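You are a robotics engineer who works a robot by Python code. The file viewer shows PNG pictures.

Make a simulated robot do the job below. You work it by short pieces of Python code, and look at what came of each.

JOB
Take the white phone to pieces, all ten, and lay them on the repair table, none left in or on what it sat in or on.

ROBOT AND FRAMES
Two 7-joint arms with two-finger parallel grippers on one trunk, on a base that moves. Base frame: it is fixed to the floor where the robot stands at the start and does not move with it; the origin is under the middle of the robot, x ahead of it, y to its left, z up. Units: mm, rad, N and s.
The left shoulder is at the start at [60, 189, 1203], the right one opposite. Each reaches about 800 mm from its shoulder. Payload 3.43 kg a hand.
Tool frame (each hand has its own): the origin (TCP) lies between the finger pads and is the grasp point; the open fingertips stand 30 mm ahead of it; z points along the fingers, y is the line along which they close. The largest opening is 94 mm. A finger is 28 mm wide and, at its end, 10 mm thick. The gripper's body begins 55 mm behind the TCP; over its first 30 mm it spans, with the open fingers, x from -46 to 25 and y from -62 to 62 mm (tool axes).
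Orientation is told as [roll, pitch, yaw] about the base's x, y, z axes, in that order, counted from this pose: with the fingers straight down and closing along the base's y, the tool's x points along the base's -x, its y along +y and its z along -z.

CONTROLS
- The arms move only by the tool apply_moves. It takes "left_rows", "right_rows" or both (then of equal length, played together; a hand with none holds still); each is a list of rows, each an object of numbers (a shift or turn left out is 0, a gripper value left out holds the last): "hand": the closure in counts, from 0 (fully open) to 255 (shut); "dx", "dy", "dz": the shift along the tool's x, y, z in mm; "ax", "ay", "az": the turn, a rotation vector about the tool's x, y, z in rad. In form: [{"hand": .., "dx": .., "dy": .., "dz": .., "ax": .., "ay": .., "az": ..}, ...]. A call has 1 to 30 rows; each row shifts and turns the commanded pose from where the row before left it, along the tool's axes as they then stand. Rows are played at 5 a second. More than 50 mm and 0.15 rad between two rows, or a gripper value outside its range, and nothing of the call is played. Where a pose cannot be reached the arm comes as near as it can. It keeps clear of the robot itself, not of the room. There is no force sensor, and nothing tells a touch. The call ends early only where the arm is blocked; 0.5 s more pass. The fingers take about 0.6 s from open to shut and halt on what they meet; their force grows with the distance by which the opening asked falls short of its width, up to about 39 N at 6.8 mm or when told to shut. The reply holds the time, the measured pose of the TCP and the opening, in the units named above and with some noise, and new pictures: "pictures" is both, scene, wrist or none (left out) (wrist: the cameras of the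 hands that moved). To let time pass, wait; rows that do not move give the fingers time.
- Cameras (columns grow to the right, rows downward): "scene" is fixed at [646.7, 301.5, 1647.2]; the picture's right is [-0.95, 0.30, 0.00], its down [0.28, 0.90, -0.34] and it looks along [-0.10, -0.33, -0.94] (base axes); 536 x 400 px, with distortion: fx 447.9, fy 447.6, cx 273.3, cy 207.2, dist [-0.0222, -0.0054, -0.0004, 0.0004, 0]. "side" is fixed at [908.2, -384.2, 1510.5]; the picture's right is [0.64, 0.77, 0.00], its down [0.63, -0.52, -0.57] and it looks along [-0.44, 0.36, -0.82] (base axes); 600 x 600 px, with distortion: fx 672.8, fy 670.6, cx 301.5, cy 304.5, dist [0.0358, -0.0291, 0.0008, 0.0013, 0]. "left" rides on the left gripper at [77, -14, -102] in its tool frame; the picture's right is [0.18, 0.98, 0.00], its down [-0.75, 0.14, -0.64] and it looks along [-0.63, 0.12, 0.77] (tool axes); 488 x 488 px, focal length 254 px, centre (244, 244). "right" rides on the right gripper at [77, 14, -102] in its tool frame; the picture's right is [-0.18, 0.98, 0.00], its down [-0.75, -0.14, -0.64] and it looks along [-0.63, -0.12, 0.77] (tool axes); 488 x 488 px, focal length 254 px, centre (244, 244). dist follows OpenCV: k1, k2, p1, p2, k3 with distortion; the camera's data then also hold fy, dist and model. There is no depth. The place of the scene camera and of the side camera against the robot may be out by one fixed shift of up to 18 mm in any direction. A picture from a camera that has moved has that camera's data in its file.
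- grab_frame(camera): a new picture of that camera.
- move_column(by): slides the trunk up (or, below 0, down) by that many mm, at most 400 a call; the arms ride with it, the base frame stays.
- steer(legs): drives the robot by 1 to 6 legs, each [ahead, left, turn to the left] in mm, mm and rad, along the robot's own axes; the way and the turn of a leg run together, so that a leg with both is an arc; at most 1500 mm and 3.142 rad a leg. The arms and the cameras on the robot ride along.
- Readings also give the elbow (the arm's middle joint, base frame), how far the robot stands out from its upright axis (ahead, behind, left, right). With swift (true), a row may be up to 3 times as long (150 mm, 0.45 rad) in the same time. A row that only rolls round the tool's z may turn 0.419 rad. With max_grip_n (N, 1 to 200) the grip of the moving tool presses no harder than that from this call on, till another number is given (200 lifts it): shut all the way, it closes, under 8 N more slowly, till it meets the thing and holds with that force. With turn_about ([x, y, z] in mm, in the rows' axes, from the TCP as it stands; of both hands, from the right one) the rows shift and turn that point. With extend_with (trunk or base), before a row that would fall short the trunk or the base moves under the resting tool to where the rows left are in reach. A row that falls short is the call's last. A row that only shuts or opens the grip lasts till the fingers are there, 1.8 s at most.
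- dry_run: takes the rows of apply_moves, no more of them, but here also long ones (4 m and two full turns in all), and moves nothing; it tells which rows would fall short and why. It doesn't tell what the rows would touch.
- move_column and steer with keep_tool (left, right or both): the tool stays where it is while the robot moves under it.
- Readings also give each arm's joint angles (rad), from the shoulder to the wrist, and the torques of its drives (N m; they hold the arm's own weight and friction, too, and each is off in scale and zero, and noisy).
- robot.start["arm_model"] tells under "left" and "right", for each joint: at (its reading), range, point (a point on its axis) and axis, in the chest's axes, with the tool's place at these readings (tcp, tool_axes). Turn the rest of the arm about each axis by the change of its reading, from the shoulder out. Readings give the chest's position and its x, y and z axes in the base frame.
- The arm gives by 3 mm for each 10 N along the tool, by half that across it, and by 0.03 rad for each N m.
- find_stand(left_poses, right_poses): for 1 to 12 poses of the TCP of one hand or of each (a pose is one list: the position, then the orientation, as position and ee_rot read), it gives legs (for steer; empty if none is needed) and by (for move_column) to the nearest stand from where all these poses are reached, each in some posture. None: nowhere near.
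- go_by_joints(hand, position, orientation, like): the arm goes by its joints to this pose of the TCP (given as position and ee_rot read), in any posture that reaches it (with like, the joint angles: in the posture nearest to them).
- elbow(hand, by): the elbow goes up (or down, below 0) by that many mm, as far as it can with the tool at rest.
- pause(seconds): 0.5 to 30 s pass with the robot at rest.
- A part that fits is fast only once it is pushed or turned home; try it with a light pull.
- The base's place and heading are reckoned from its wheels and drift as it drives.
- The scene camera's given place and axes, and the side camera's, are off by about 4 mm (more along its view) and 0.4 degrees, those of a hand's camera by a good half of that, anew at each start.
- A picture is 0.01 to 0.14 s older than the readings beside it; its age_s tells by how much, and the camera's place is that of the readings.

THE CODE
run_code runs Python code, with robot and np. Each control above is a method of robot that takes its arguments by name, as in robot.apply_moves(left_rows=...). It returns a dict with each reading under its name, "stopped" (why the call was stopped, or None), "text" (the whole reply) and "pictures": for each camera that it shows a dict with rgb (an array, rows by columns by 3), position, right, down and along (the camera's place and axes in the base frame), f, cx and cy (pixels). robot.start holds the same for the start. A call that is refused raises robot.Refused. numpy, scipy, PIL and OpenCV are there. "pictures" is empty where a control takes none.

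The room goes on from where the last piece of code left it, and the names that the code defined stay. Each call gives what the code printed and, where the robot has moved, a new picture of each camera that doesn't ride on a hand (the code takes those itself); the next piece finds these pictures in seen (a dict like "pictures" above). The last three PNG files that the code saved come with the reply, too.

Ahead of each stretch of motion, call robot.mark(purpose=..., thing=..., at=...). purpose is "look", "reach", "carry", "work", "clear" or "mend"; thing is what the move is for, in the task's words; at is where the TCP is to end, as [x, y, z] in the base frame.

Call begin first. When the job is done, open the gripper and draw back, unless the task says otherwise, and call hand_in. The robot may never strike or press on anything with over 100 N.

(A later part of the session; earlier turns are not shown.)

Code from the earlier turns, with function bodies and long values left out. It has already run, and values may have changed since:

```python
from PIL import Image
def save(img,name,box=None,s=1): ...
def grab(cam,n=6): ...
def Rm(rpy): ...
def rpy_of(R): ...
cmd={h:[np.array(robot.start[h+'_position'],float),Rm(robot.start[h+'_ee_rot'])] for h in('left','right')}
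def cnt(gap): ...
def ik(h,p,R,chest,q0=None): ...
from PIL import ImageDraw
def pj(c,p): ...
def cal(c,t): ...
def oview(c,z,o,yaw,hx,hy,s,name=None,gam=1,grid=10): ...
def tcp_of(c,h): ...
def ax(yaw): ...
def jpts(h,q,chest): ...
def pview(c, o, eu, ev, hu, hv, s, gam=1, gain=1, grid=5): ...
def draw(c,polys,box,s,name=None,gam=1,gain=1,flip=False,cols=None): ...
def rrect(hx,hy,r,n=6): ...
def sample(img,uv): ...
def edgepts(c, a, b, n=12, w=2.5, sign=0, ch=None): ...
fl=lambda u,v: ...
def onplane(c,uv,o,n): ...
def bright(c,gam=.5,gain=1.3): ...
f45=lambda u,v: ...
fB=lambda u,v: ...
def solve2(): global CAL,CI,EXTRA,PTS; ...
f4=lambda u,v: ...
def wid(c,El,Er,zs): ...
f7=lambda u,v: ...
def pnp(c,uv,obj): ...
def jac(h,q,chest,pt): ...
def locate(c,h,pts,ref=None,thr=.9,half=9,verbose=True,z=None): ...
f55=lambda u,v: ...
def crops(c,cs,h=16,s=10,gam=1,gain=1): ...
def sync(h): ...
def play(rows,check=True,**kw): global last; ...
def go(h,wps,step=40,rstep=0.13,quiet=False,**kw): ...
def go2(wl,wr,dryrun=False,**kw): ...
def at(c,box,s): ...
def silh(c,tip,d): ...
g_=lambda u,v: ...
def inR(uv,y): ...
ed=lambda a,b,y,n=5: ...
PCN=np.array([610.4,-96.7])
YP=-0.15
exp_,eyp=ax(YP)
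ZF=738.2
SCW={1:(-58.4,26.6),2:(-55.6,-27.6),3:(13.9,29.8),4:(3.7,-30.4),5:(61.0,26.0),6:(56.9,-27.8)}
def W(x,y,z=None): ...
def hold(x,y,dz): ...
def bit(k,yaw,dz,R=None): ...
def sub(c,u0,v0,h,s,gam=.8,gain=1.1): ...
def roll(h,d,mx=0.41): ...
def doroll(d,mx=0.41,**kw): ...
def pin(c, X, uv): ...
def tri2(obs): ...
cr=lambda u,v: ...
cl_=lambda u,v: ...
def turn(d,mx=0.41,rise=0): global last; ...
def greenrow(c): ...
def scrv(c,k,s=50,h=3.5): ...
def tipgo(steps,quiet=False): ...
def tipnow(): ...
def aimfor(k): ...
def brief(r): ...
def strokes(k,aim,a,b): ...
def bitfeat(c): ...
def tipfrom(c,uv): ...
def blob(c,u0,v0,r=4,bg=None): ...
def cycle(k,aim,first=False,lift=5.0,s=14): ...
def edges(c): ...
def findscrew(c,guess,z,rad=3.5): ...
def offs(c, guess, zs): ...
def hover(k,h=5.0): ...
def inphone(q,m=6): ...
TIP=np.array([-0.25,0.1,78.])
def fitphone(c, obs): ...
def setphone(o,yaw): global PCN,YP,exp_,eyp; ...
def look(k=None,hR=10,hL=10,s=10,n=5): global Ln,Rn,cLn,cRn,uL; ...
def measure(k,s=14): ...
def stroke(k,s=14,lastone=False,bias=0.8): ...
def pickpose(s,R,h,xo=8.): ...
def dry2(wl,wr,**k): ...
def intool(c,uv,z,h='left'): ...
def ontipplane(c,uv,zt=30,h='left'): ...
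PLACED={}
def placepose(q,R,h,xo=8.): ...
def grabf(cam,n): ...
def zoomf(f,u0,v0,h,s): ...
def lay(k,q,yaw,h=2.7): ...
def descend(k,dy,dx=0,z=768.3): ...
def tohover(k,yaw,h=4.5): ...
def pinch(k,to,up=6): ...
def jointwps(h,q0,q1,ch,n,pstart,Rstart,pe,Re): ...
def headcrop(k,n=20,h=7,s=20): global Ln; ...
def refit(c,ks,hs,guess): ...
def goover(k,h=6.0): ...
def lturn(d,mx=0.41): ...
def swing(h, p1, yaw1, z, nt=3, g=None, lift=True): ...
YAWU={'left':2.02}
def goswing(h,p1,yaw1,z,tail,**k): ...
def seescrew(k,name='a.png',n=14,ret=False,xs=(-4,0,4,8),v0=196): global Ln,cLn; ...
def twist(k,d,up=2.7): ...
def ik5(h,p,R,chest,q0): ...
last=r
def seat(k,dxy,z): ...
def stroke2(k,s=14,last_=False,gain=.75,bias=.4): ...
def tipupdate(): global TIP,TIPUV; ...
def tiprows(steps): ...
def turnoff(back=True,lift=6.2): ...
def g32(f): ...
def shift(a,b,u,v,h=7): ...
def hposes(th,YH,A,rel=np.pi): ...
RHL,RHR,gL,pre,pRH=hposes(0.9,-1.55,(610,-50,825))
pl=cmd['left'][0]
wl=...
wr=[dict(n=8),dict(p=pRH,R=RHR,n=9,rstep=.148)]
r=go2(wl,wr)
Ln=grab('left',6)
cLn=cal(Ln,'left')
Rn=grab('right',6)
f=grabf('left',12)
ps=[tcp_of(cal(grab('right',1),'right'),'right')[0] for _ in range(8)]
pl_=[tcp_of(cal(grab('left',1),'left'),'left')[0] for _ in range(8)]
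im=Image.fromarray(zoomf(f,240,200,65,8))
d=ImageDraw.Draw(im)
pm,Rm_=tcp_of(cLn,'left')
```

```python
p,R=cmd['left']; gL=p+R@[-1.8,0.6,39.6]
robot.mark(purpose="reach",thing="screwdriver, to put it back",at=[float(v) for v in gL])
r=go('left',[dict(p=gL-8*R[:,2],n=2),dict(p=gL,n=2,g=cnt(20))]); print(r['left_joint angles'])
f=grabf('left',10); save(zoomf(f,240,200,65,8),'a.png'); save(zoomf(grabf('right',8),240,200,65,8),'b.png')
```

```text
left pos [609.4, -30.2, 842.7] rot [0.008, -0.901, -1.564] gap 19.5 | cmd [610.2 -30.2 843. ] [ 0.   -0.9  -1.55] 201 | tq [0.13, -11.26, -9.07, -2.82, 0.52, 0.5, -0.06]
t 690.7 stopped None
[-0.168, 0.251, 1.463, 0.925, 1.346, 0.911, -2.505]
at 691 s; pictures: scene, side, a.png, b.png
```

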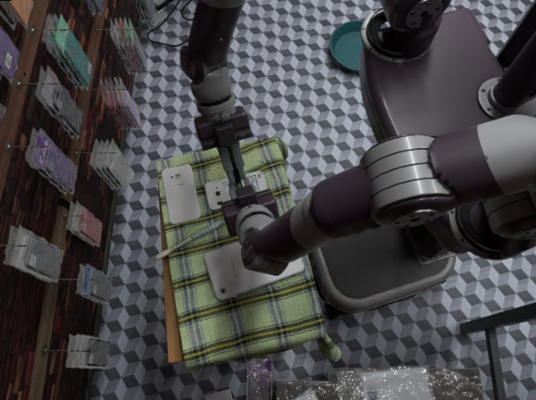

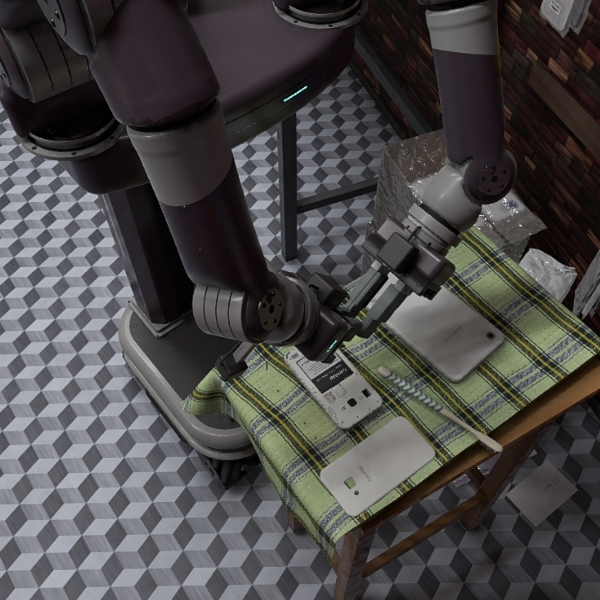

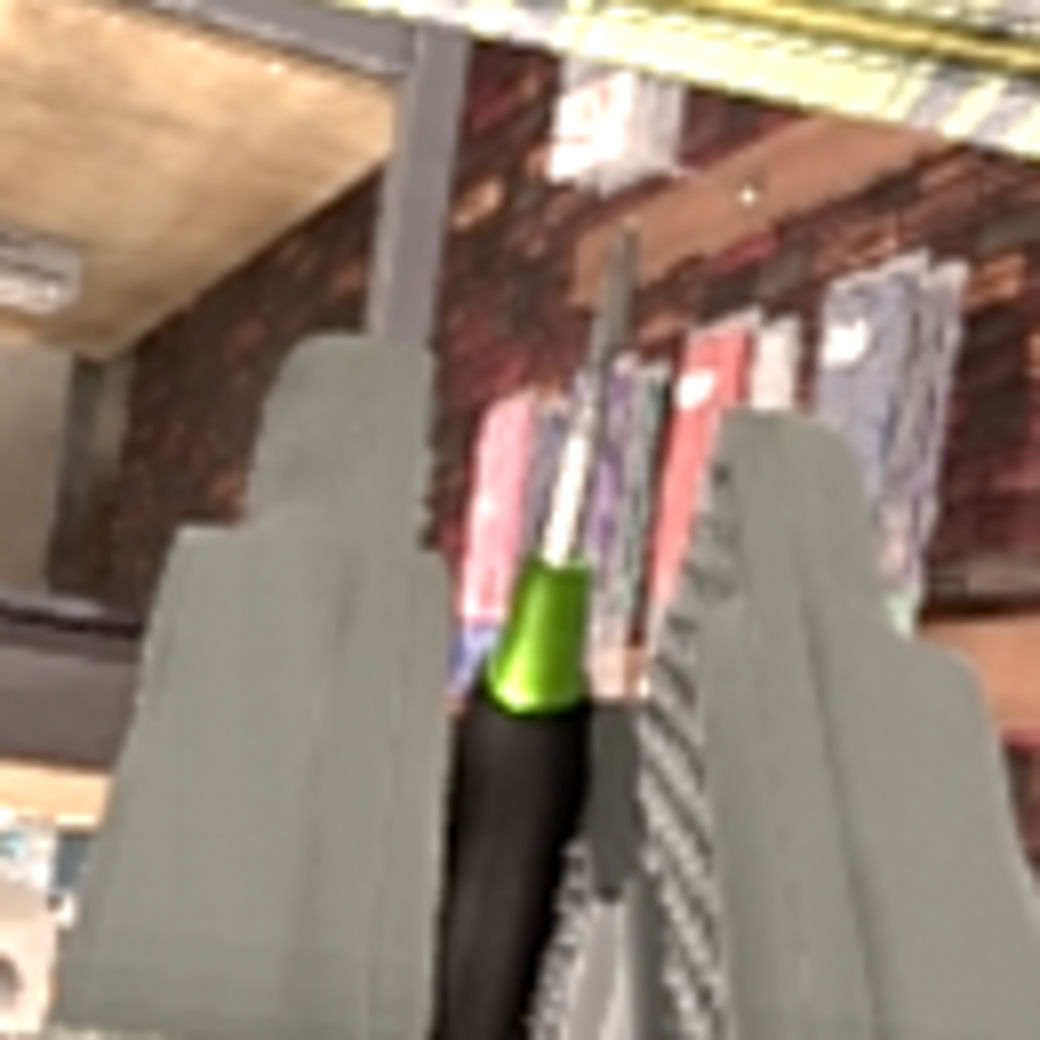

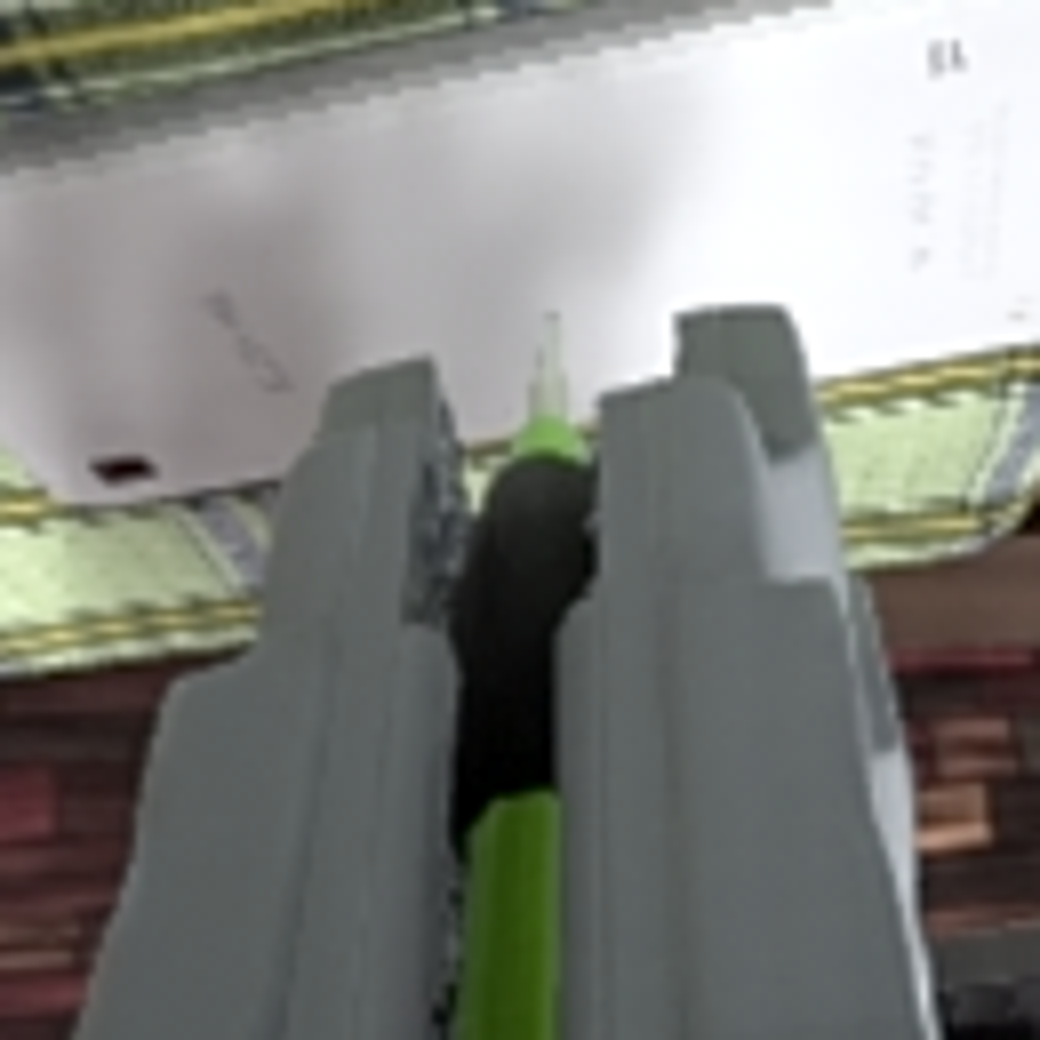

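```python
c0=cLn; Ln2=grab('left',2); c1=cal(Ln2,'left'); p1,R1=tcp_of(c1,'left'); p0,R0_=tcp_of(c0,'left')
print('moved',(R1.T@(p1-p0)).round(1))
def z2(u,v): return (175+u/8-.5,135+v/8-.5)
for nm,a,b in [('cone top',z2(546,345),z2(555,560)),('black',z2(527,463),z2(538,692)),('tip',None,z2(630,228))]:
    q=onplane(c1,[b],p1+R1@[0,0,24.3],R1[:,2])[0]; print(nm,(R1.T@(q-p1)).round(1),end=' ')
    if a:
        q=onplane(c0,[a],p1+R1@[0,0,24.3],R1[:,2])[0]; print((R1.T@(q-p1)).round(1))
Rn=grab('right',2); cR_=cal(Rn,'right'); pr_,Rr_=tcp_of(cR_,'right')
print('\nright tips',(R1.T@(pr_+Rr_@[0,0,30]-p1)).round(1),'tip',(R1.T@(pr_+Rr_@TIP-p1)).round(1))
```

```text
moved [-0.8 -1.  39.5]
cone top [ 1.9  0.4 24.3] [ 0.9  0.9 24.3]
black [-9.9  1.2 24.3] [-10.9   1.3  24.3]
tip [27.4  0.7 24.3] 
right tips [-18.7   2.6  25.2] tip [29.3  2.2 24.2]
at 691 s; pictures: none, as the robot has not moved
```

```python
p,R=cmd['left']
r=go('left',[dict(p=p+R@[-0.5,1.0,0],g=cnt(14)),dict(g=255,n=3)],max_grip_n=22)
f=grabf('left',10); save(zoomf(f,240,200,65,8),'a.png')
# way back of the screwdriver: dry run only
RD=Rm([0,0,0.024]); pD=np.array([613.,7.5,762.6])
pr=cmd['right'][0]
wl=[dict(n=5),dict(p=[612,0,830],R=Rm([0,-0.3,-0.9]),rstep=.148),dict(p=pD+[0,0,25],R=RD,rstep=.148),dict(p=pD+[0,0,6],n=2)]
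wr=[dict(g=cnt(34),n=3),dict(p=pr+[0,-45,15],n=2),dict(p=[640,-300,880],R=Rm([0,0,1.59]),rstep=.148)]
go2(wl,wr,dryrun=True)
```

```text
left pos [611.0, -29.4, 843.3] rot [0.006, -0.9, -1.562] gap 9.3 | cmd [611.2 -30.5 843.4] [ 0.   -0.9  -1.55] 255 | tq [0.22, -12.0, -9.39, -2.8, 0.63, 0.43, 0.02]
t 691.7 stopped None
20 every row is in reach
at 692 s; pictures: scene, side, a.png
```

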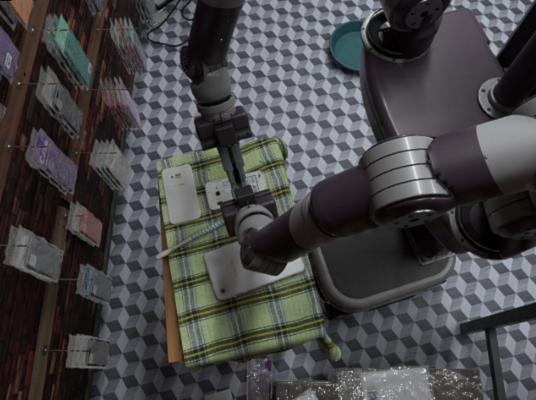

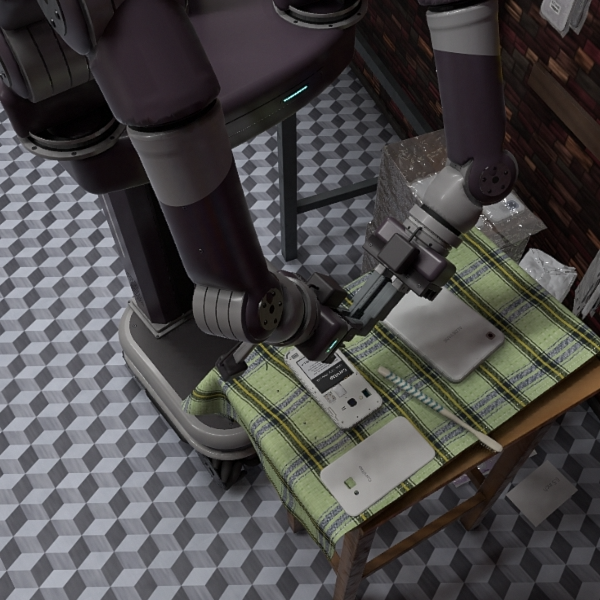

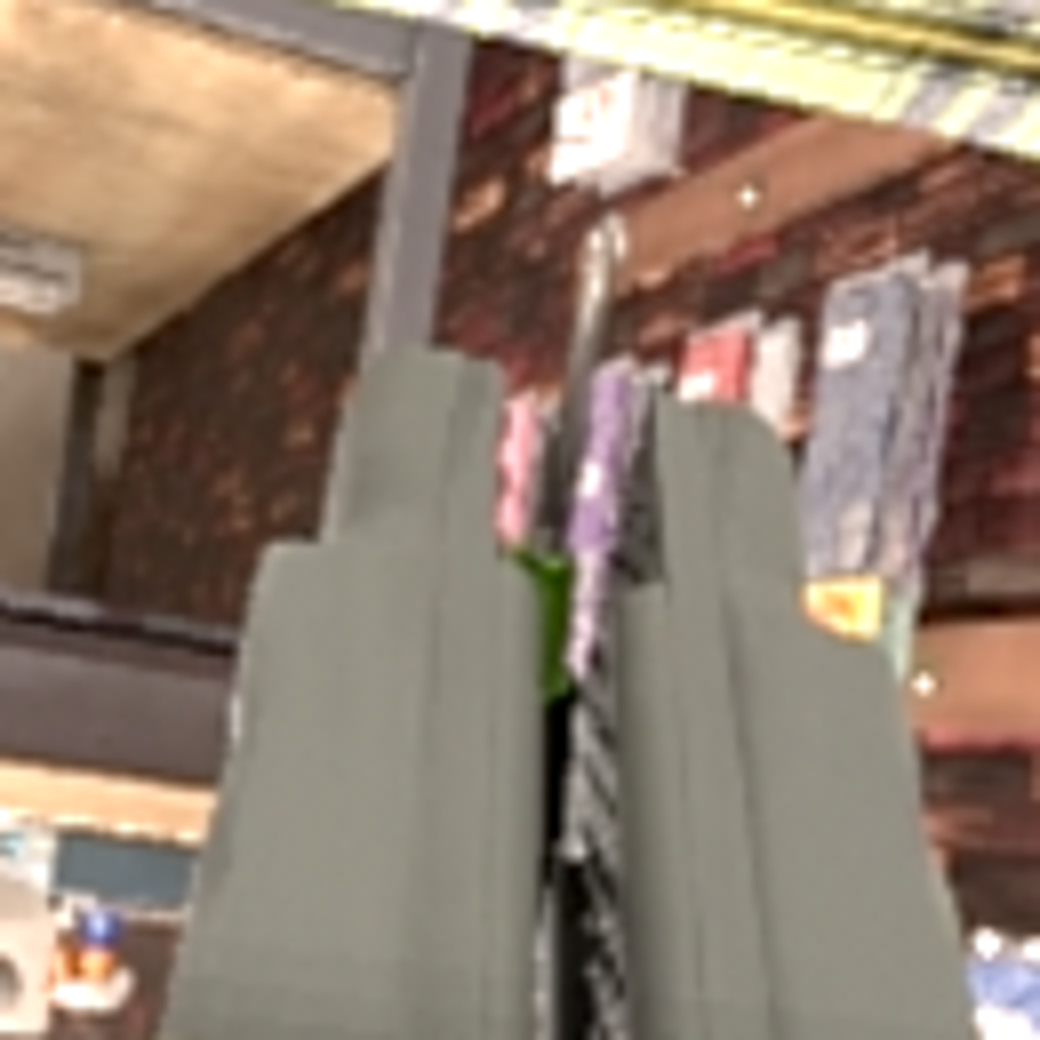

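```python
robot.mark(purpose="carry",thing="screwdriver, back to its place",at=[float(v) for v in pD])
r=go2(wl,wr); YAWU['left']=0.024; YAWU['right']=1.59; print(r['left_joint angles'])
Ln=grab('left',6); cLn=cal(Ln,'left'); save(bright(Ln,.7,1.2),'a.png'); save(zoomf(grabf('left',10),240,190,65,8),'b.png')
save(zoomf(grabf('side',10),400,350,80,6),'c.png')
```

```text
left pos [614.6, 5.6, 767.6] rot [0.0, -0.002, 0.018] gap 9.3 | cmd [613.    7.5 768.6] [0.    0.    0.024] 255 | tq [0.1, -16.59, -7.68, -1.46, -0.17, -0.09, -0.01]
right pos [639.8, -299.8, 879.1] rot [0.004, 0.0, 1.584] gap 33.5 | cmd [ 640. -300.  880.] [0.   0.   1.59] 163 | tq [0.55, -12.3, -7.9, -3.98, -0.02, -0.05, -0.05]
t 696.3 stopped None
[-0.476, 1.117, -0.148, 1.902, -0.003, 0.264, 0.494]
at 696 s; pictures: scene, side, a.png, b.png, c.png
```

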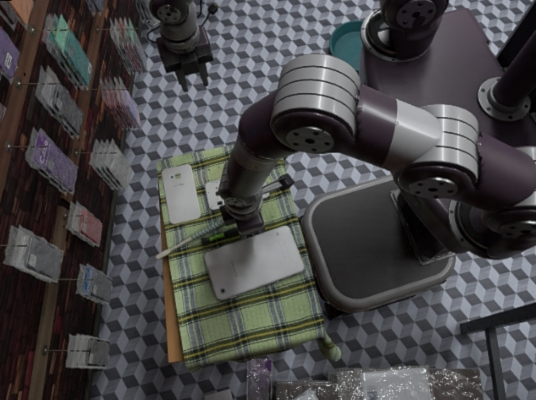

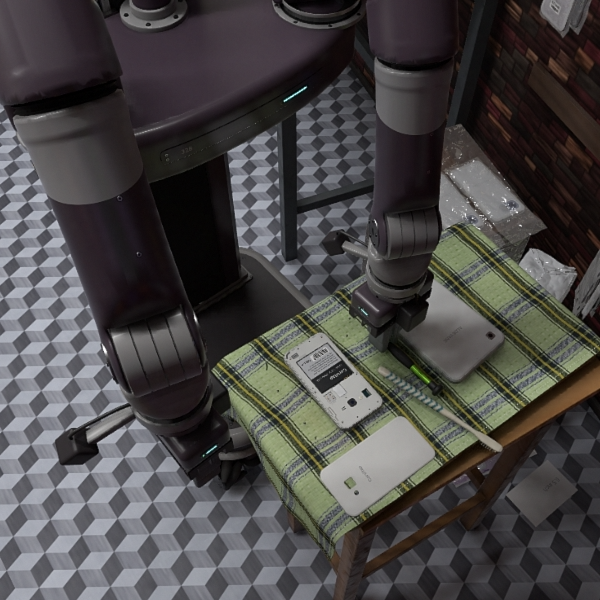

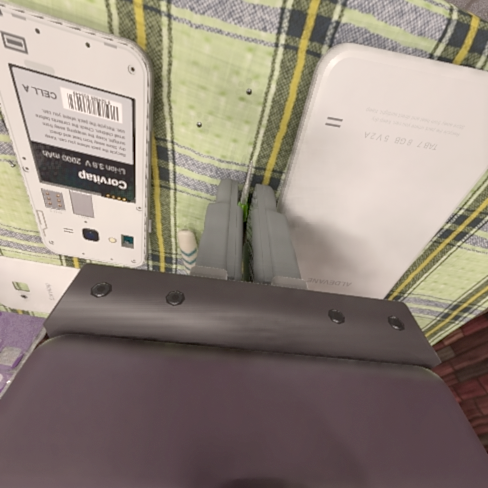

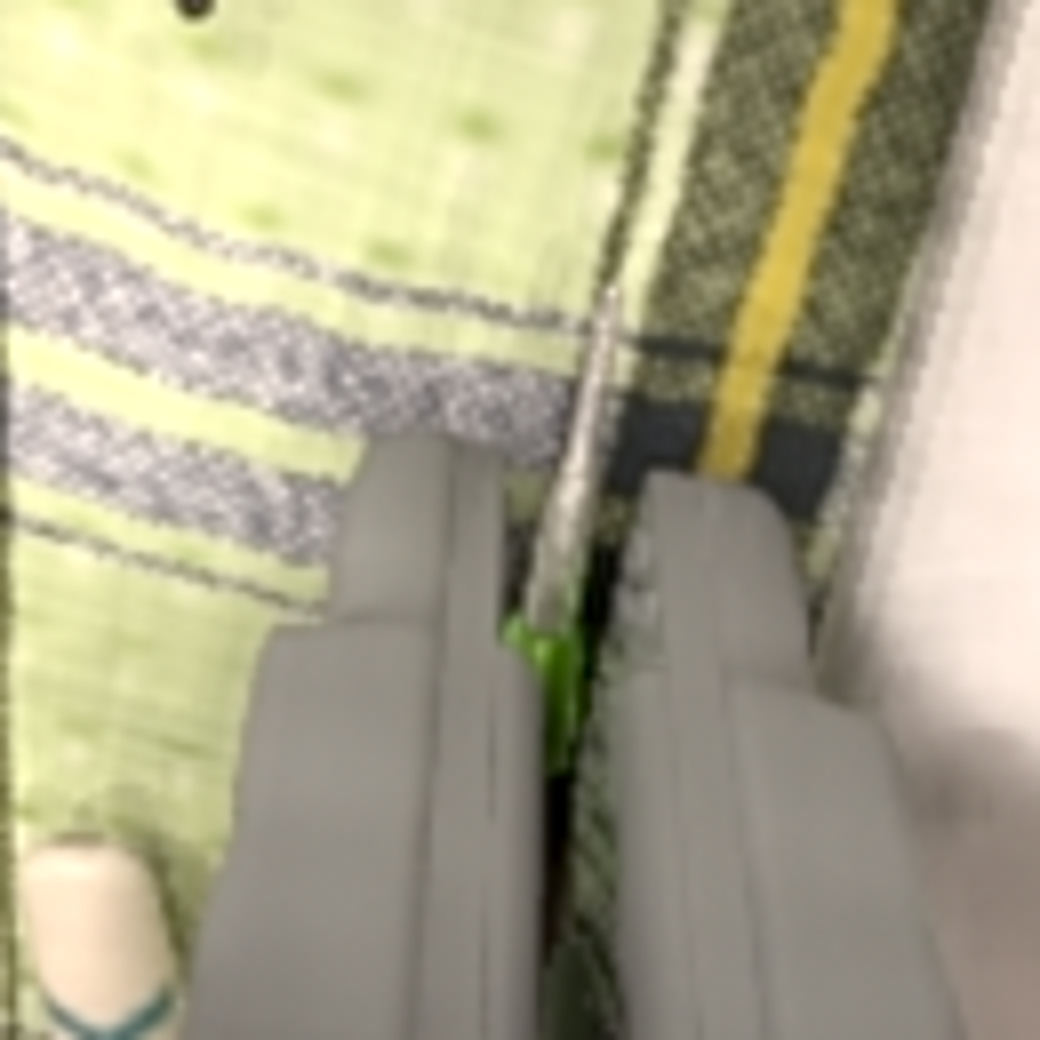

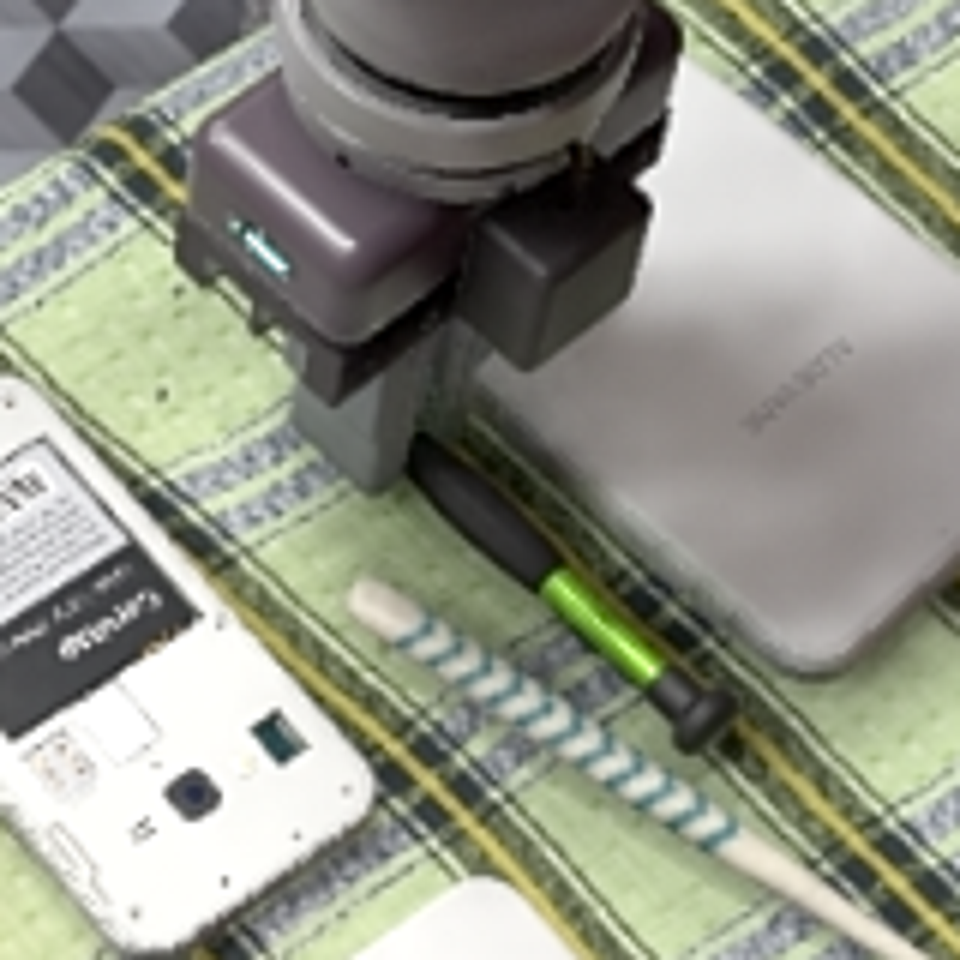

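```python
pD=np.array([612.6,8.6,761.8]); RD=Rm([0,0,0.03])
r=go('left',[dict(p=pD+[0,0,2],R=RD),dict(p=pD,n=2)])
robot.mark(purpose="clear",thing="screwdriver",at=[612.,8.,800.])
r=go('left',[dict(g=cnt(15),n=3)]); YAWU['left']=0.03
save(zoomf(grabf('left',10),240,190,65,8),'b.png'); save(zoomf(grabf('side',10),400,350,80,6),'c.png')
```

```text
left pos [613.5, 5.9, 762.3] rot [-0.001, -0.004, 0.027] gap 9.3 | cmd [612.6   8.6 761.8] [0.   0.   0.03] 255 | tq [0.83, -15.07, -7.39, -1.46, -0.02, -0.08, -0.06]
t 697.2 stopped None
left pos [613.5, 7.0, 761.8] rot [-0.001, -0.002, 0.027] gap 13.1 | cmd [612.6   8.6 761.8] [0.   0.   0.03] 214 | tq [0.13, -15.33, -7.98, -1.68, -0.14, -0.09, 0.0]
t 698.0 stopped None
at 698 s; pictures: scene, side, b.png, c.png
```

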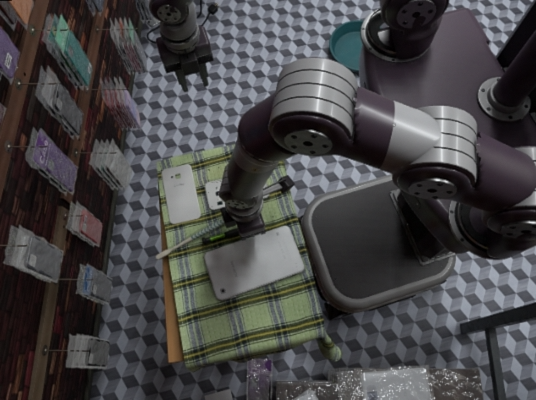

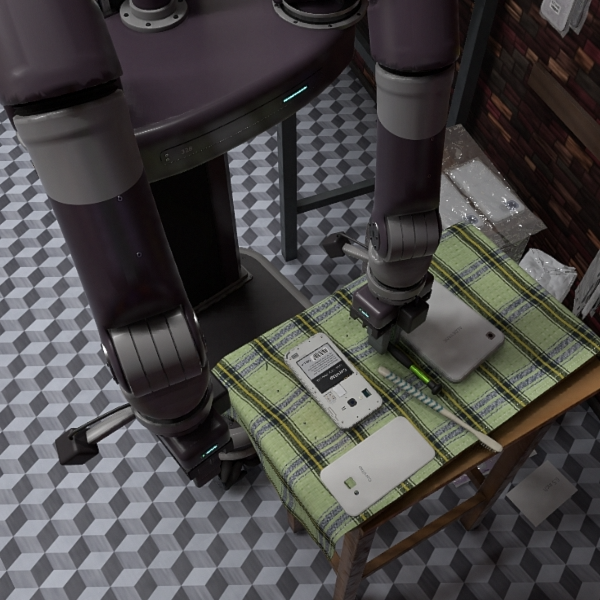

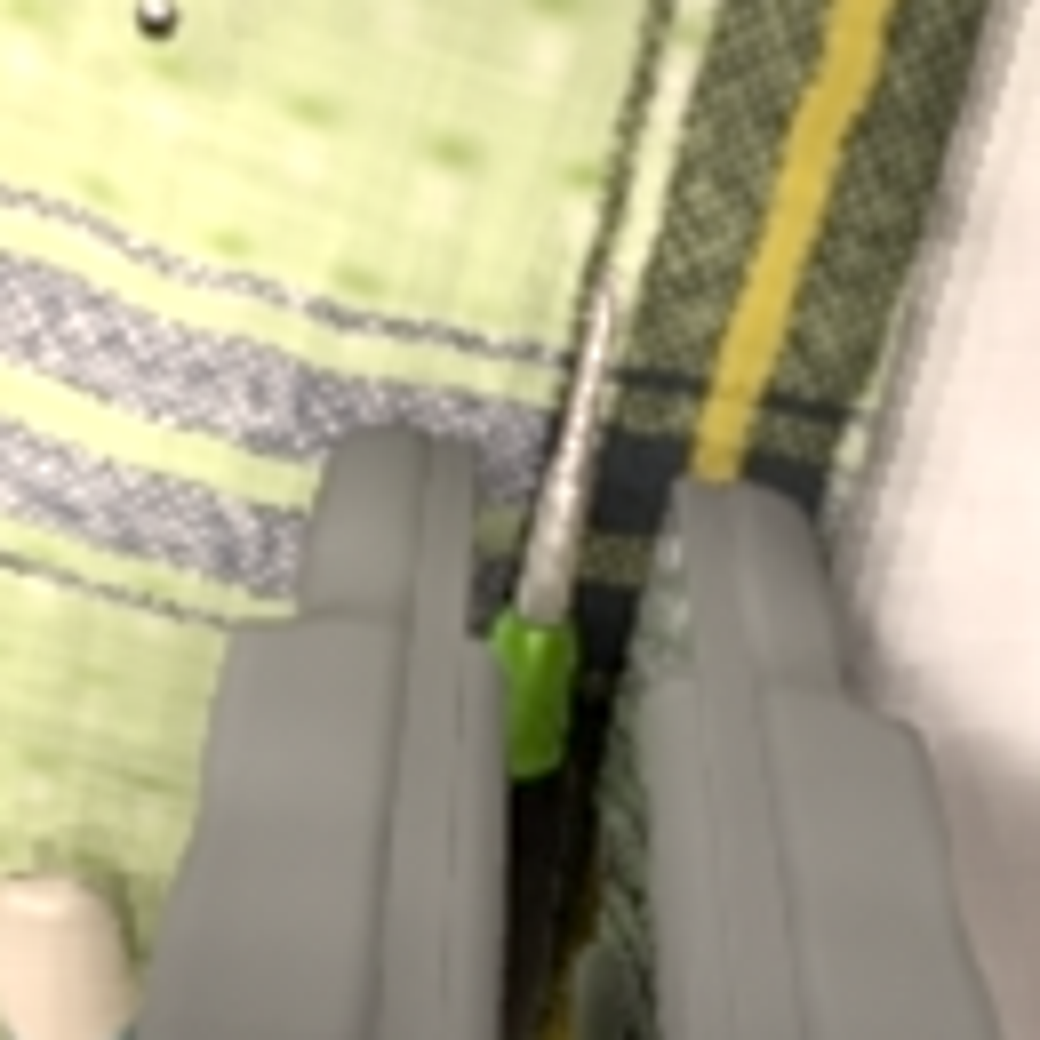

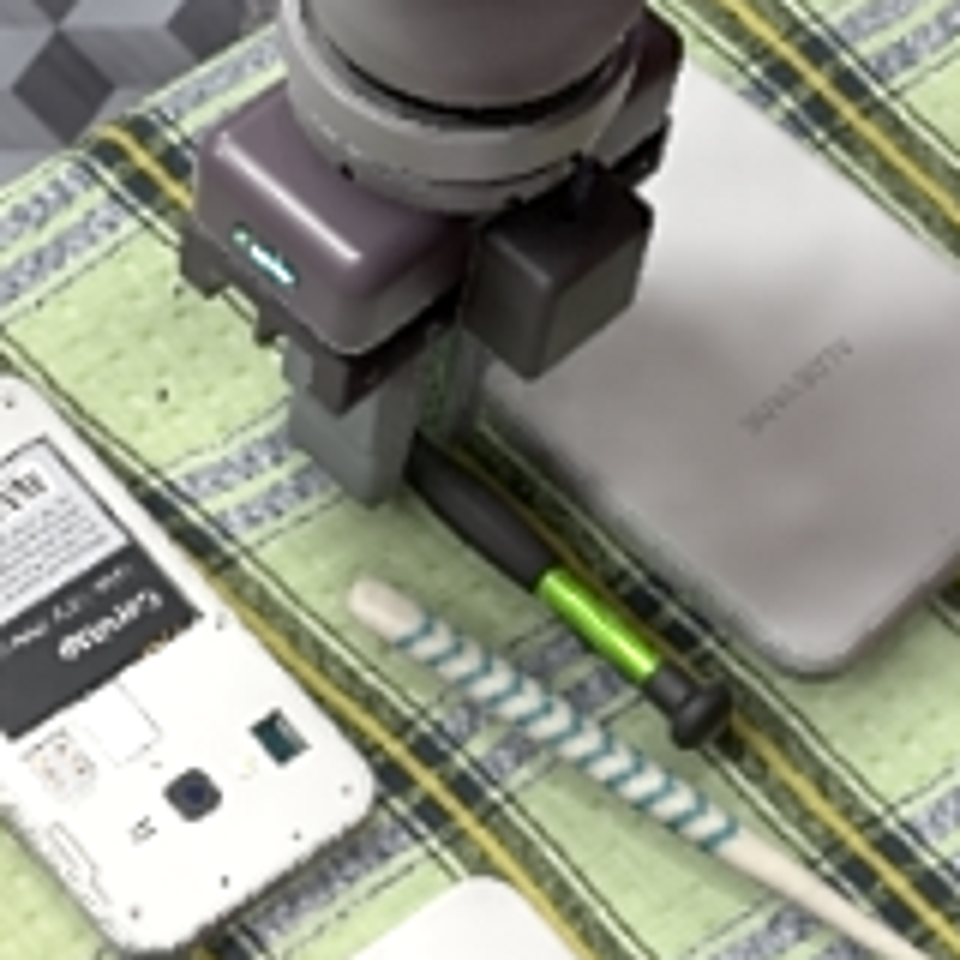

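```python
Ln=grab('left',10); cLn=cal(Ln,'left'); oview(cLn,ZF,PCN,YP,85,70,6,'a.png',gam=.8)
cS=cal(grab('side',10),'side') if 'side' in CAL else grab('side',10)
oview(cS,ZF,PCN,YP,85,70,6,'b.png',gam=.8); print(PCN,YP,CAL.keys())
```

```text
[616.19182953 -87.34639674] -0.1082537691627234 dict_keys(['scene', 'side', 'left', 'right', 'sh'])
at 698 s; pictures: a.png, b.png
```

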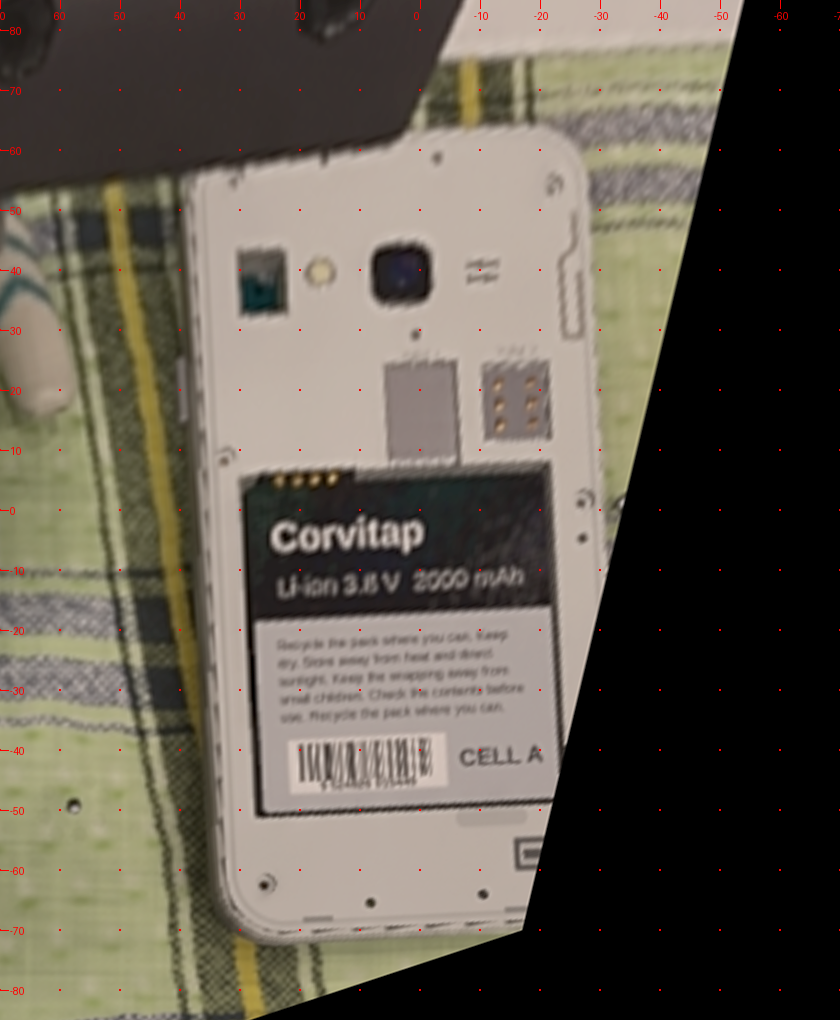

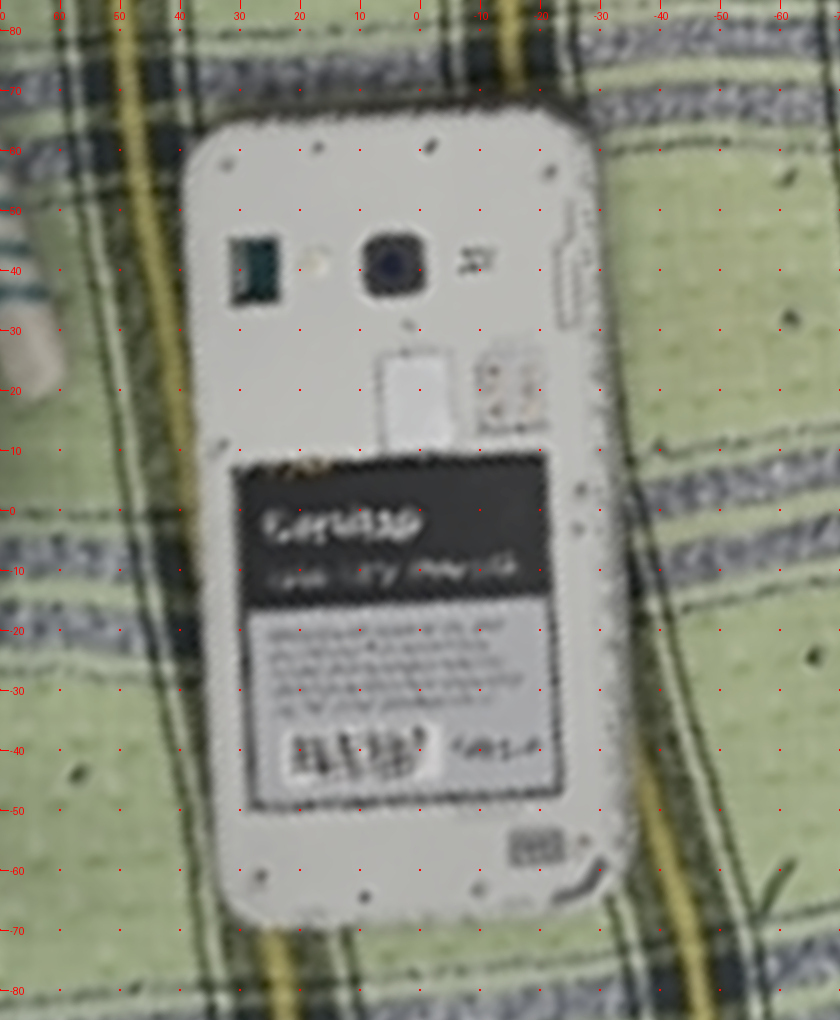

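```python
Q=np.array([W(*g)[:2] for g in [(-62.2,25.5),(9.0,32.3),(1.8,-27.6),(54.6,-22.5)]]); P_=np.array([SCW[k] for k in (1,3,4,6)])
def rigid(P_,Q):
    qm,pm=Q.mean(0),P_.mean(0); A_=P_-pm;B_=Q-qm
    yaw=np.arctan2((A_[:,0]*B_[:,1]-A_[:,1]*B_[:,0]).sum(),(A_*B_).sum()); R2=np.array([[np.cos(yaw),-np.sin(yaw)],[np.sin(yaw),np.cos(yaw)]])
    o=qm-R2@pm; print(o.round(1),round(yaw,3),(Q-(o+P_@R2.T)).round(1).tolist()); return o,yaw
o,yaw=rigid(P_,Q); setphone(o,yaw)
RF=Rm([0,0,YP]); gF=np.r_[W(-12,0)[:2]+[-0.3,0.8],765.3]; print(gF)
p,R=cmd['left']
robot.mark(purpose="reach",thing="middle frame of the white phone",at=[float(v) for v in gF])
r=go('left',[dict(p=p+[0,0,20],n=2),dict(p=[gF[0]+3,gF[1]+30,790],R=RF,g=cnt(70),n=2),dict(p=gF+[0,0,9],g=cnt(80),n=2)]); YAWU['left']=YP
Ln=grab('left',10); cLn=cal(Ln,'left'); save(bright(Ln,.7,1.2),'b.png'); pm,Rm_=tcp_of(cLn,'left'); print(pm)
oview(cLn,ZF,pm[:2],YP,70,60,7,'a.png',gam=.8)
```

```text
[613.2 -84.8] -0.058 [[0.7, -0.4], [-0.2, -0.3], [-0.1, 0.4], [-0.4, 0.3]]
[600.92280362 -83.345065   765.3       ]
left pos [601.0, -82.4, 772.7] rot [-0.005, 0.0, -0.058] gap 80.1 | cmd [600.9 -83.3 774.3] [ 0.     0.    -0.058] 38 | tq [0.32, -17.36, -8.44, -1.83, 0.06, -0.12, -0.06]
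t 699.8 stopped None
[602.01739735 -82.18540127 773.78165283]
at 700 s; pictures: scene, side, b.png, a.png
```

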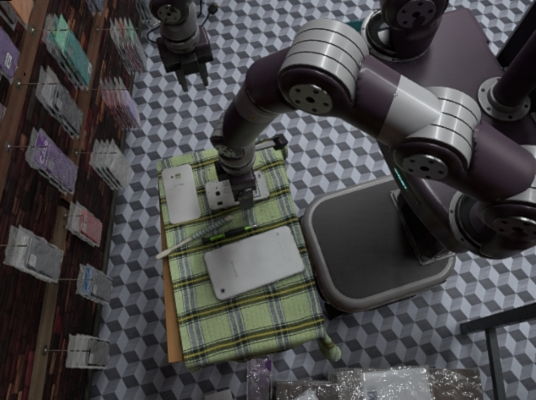

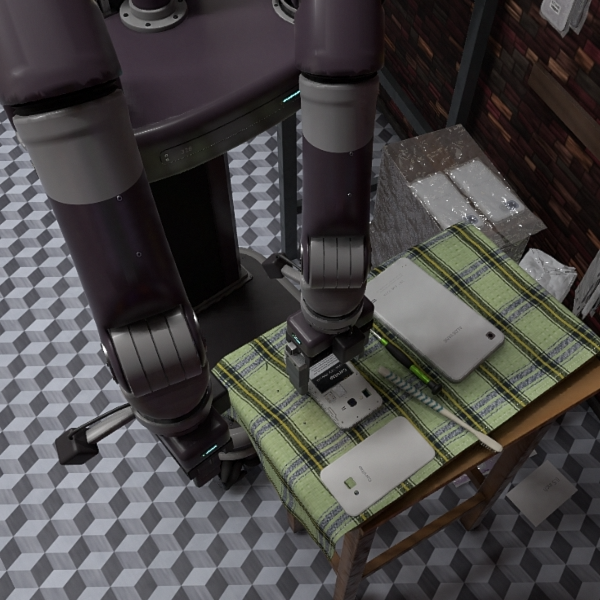

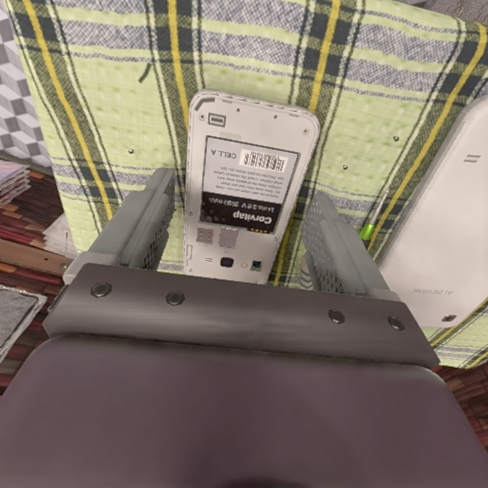

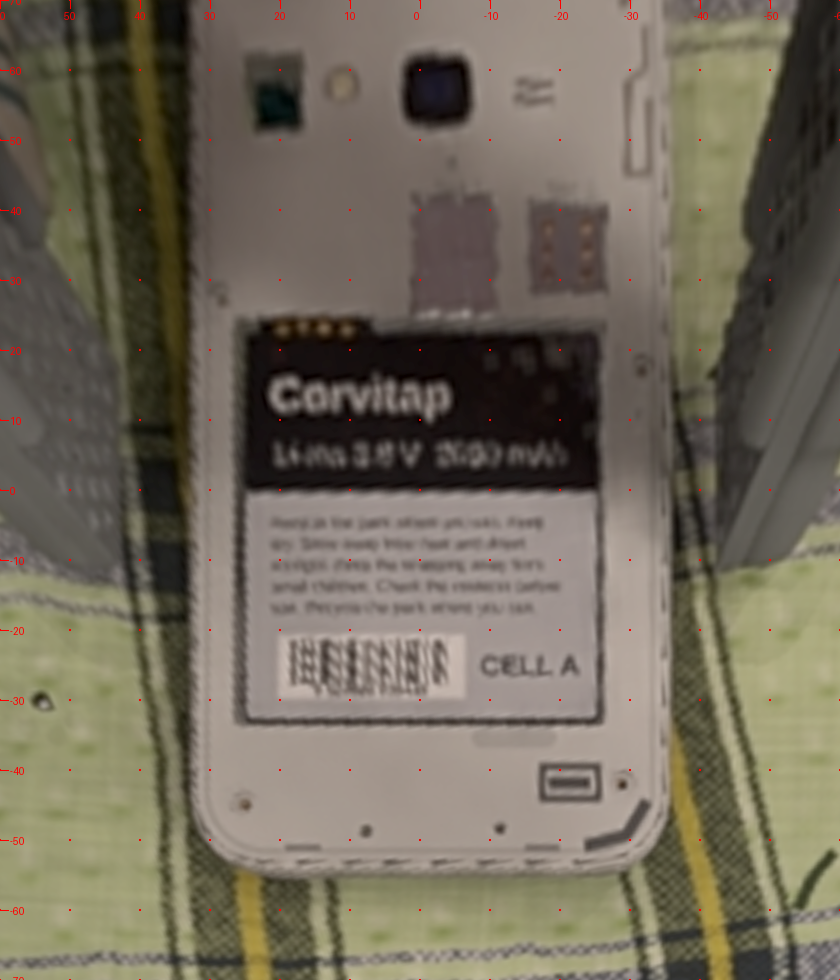

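```python
p,R=cmd['left']; gF=np.r_[(p-1.1*eyp)[:2],765.3]
r=go('left',[dict(p=gF+[0,0,3],g=cnt(76)),dict(p=gF,n=2)])
s0=grabf('side',10); save(zoomf(s0,325,380,50,9),'b.png')
r=go('left',[dict(g=255,n=3)],max_grip_n=12)
Ln=grab('left',10); cLn=cal(Ln,'left'); pm,Rm_=tcp_of(cLn,'left'); print(pm)
oview(cLn,ZF,pm[:2],YP,70,60,7,'a.png',gam=.8); s0=grabf('side',10); save(zoomf(s0,325,380,50,9),'c.png'); l0=Ln
```

```text
left pos [602.5, -84.9, 764.5] rot [-0.003, 0.001, -0.058] gap 75.6 | cmd [600.9 -84.4 765.3] [ 0.     0.    -0.058] 49 | tq [-0.16, -16.62, -8.75, -2.38, -0.06, -0.13, 0.01]
t 700.8 stopped None
left pos [602.4, -84.6, 764.7] rot [-0.001, 0.0, -0.059] gap 68.7 | cmd [600.9 -84.4 765.3] [ 0.     0.    -0.058] 255 | tq [0.0, -16.79, -8.74, -2.29, -0.05, -0.09, -0.03]
t 702.2 stopped None
[601.65820802 -85.13902783 763.6021294 ]
at 702 s; pictures: scene, side, b.png, a.png, c.png
```

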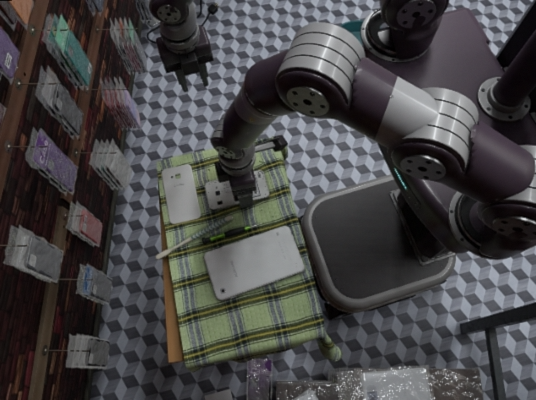

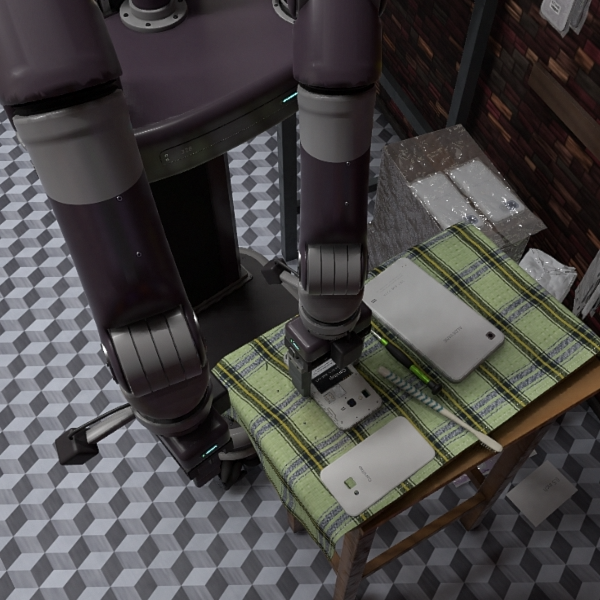

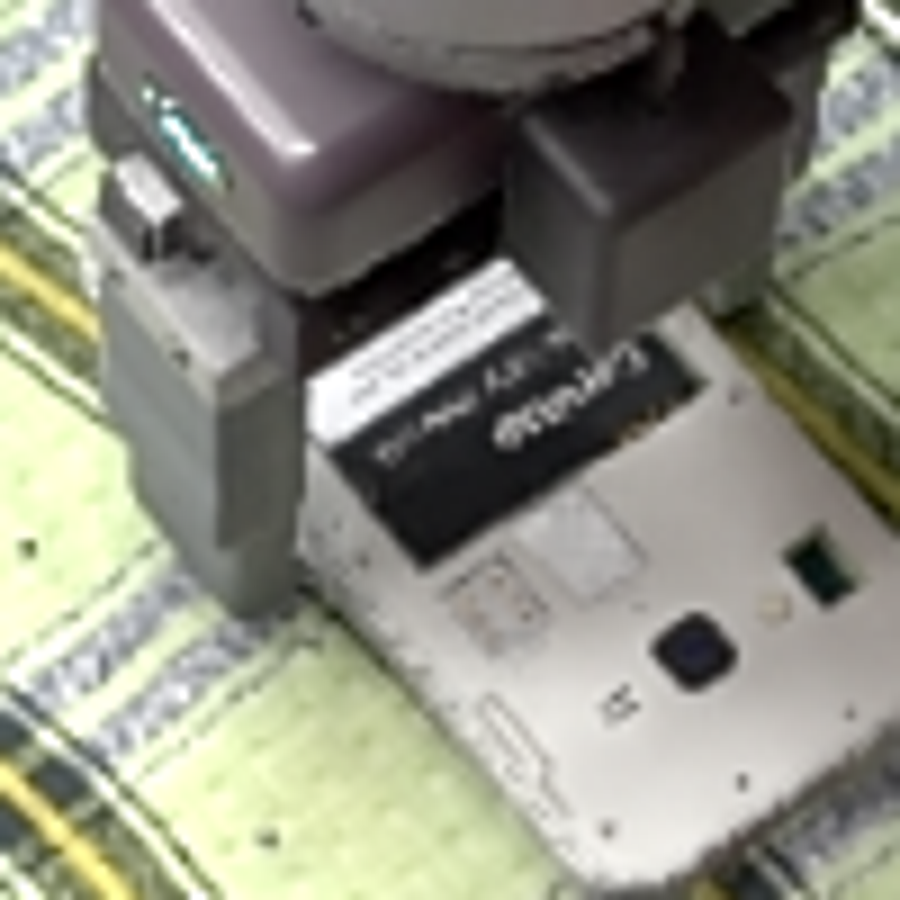

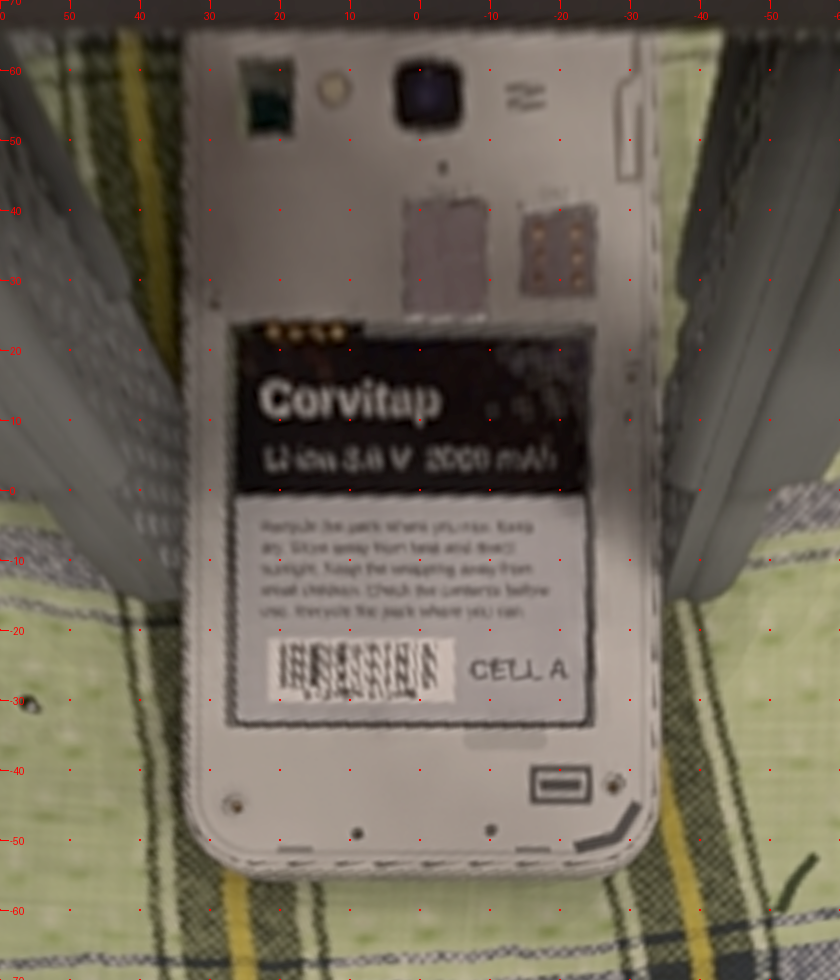

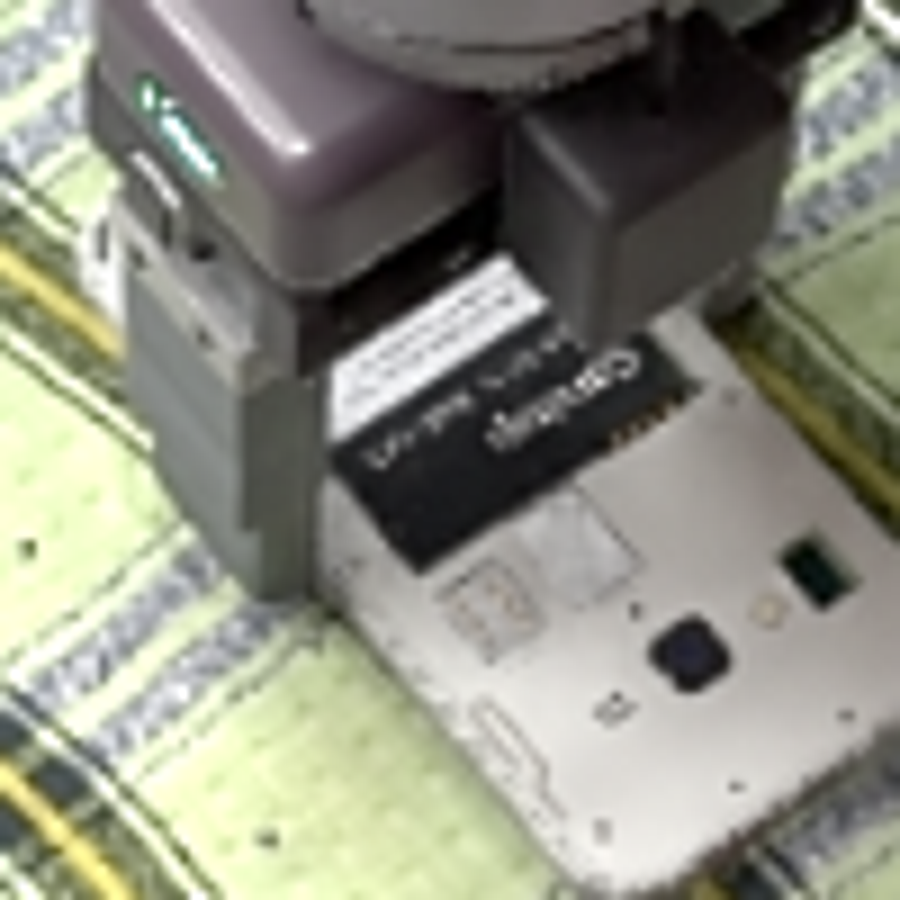

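```python
robot.mark(purpose="carry",thing="middle frame of the white phone",at=[610.,205.,764.])
p,R=cmd['left']; r=go('left',[dict(p=p+[0,0,7],n=4)])
Ln=grab('left',10); cLn=cal(Ln,'left'); pm,Rm_=tcp_of(cLn,'left'); print(pm)
oview(cLn,ZF+7,pm[:2],YP,70,60,7,'a.png',gam=.8); s1=grabf('side',10); save(zoomf(s1,330,390,55,9),'c.png'); save(bright(Ln,.7,1.2),'b.png')
```

```text
left pos [602.1, -84.8, 771.7] rot [-0.001, 0.0, -0.059] gap 68.7 | cmd [600.9 -84.4 772.3] [ 0.     0.    -0.058] 255 | tq [-0.12, -17.53, -8.88, -2.29, 0.0, -0.01, 0.02]
t 703.3 stopped None
[602.13789796 -85.33269921 771.25468534]
at 703 s; pictures: scene, side, a.png, c.png, b.png
```

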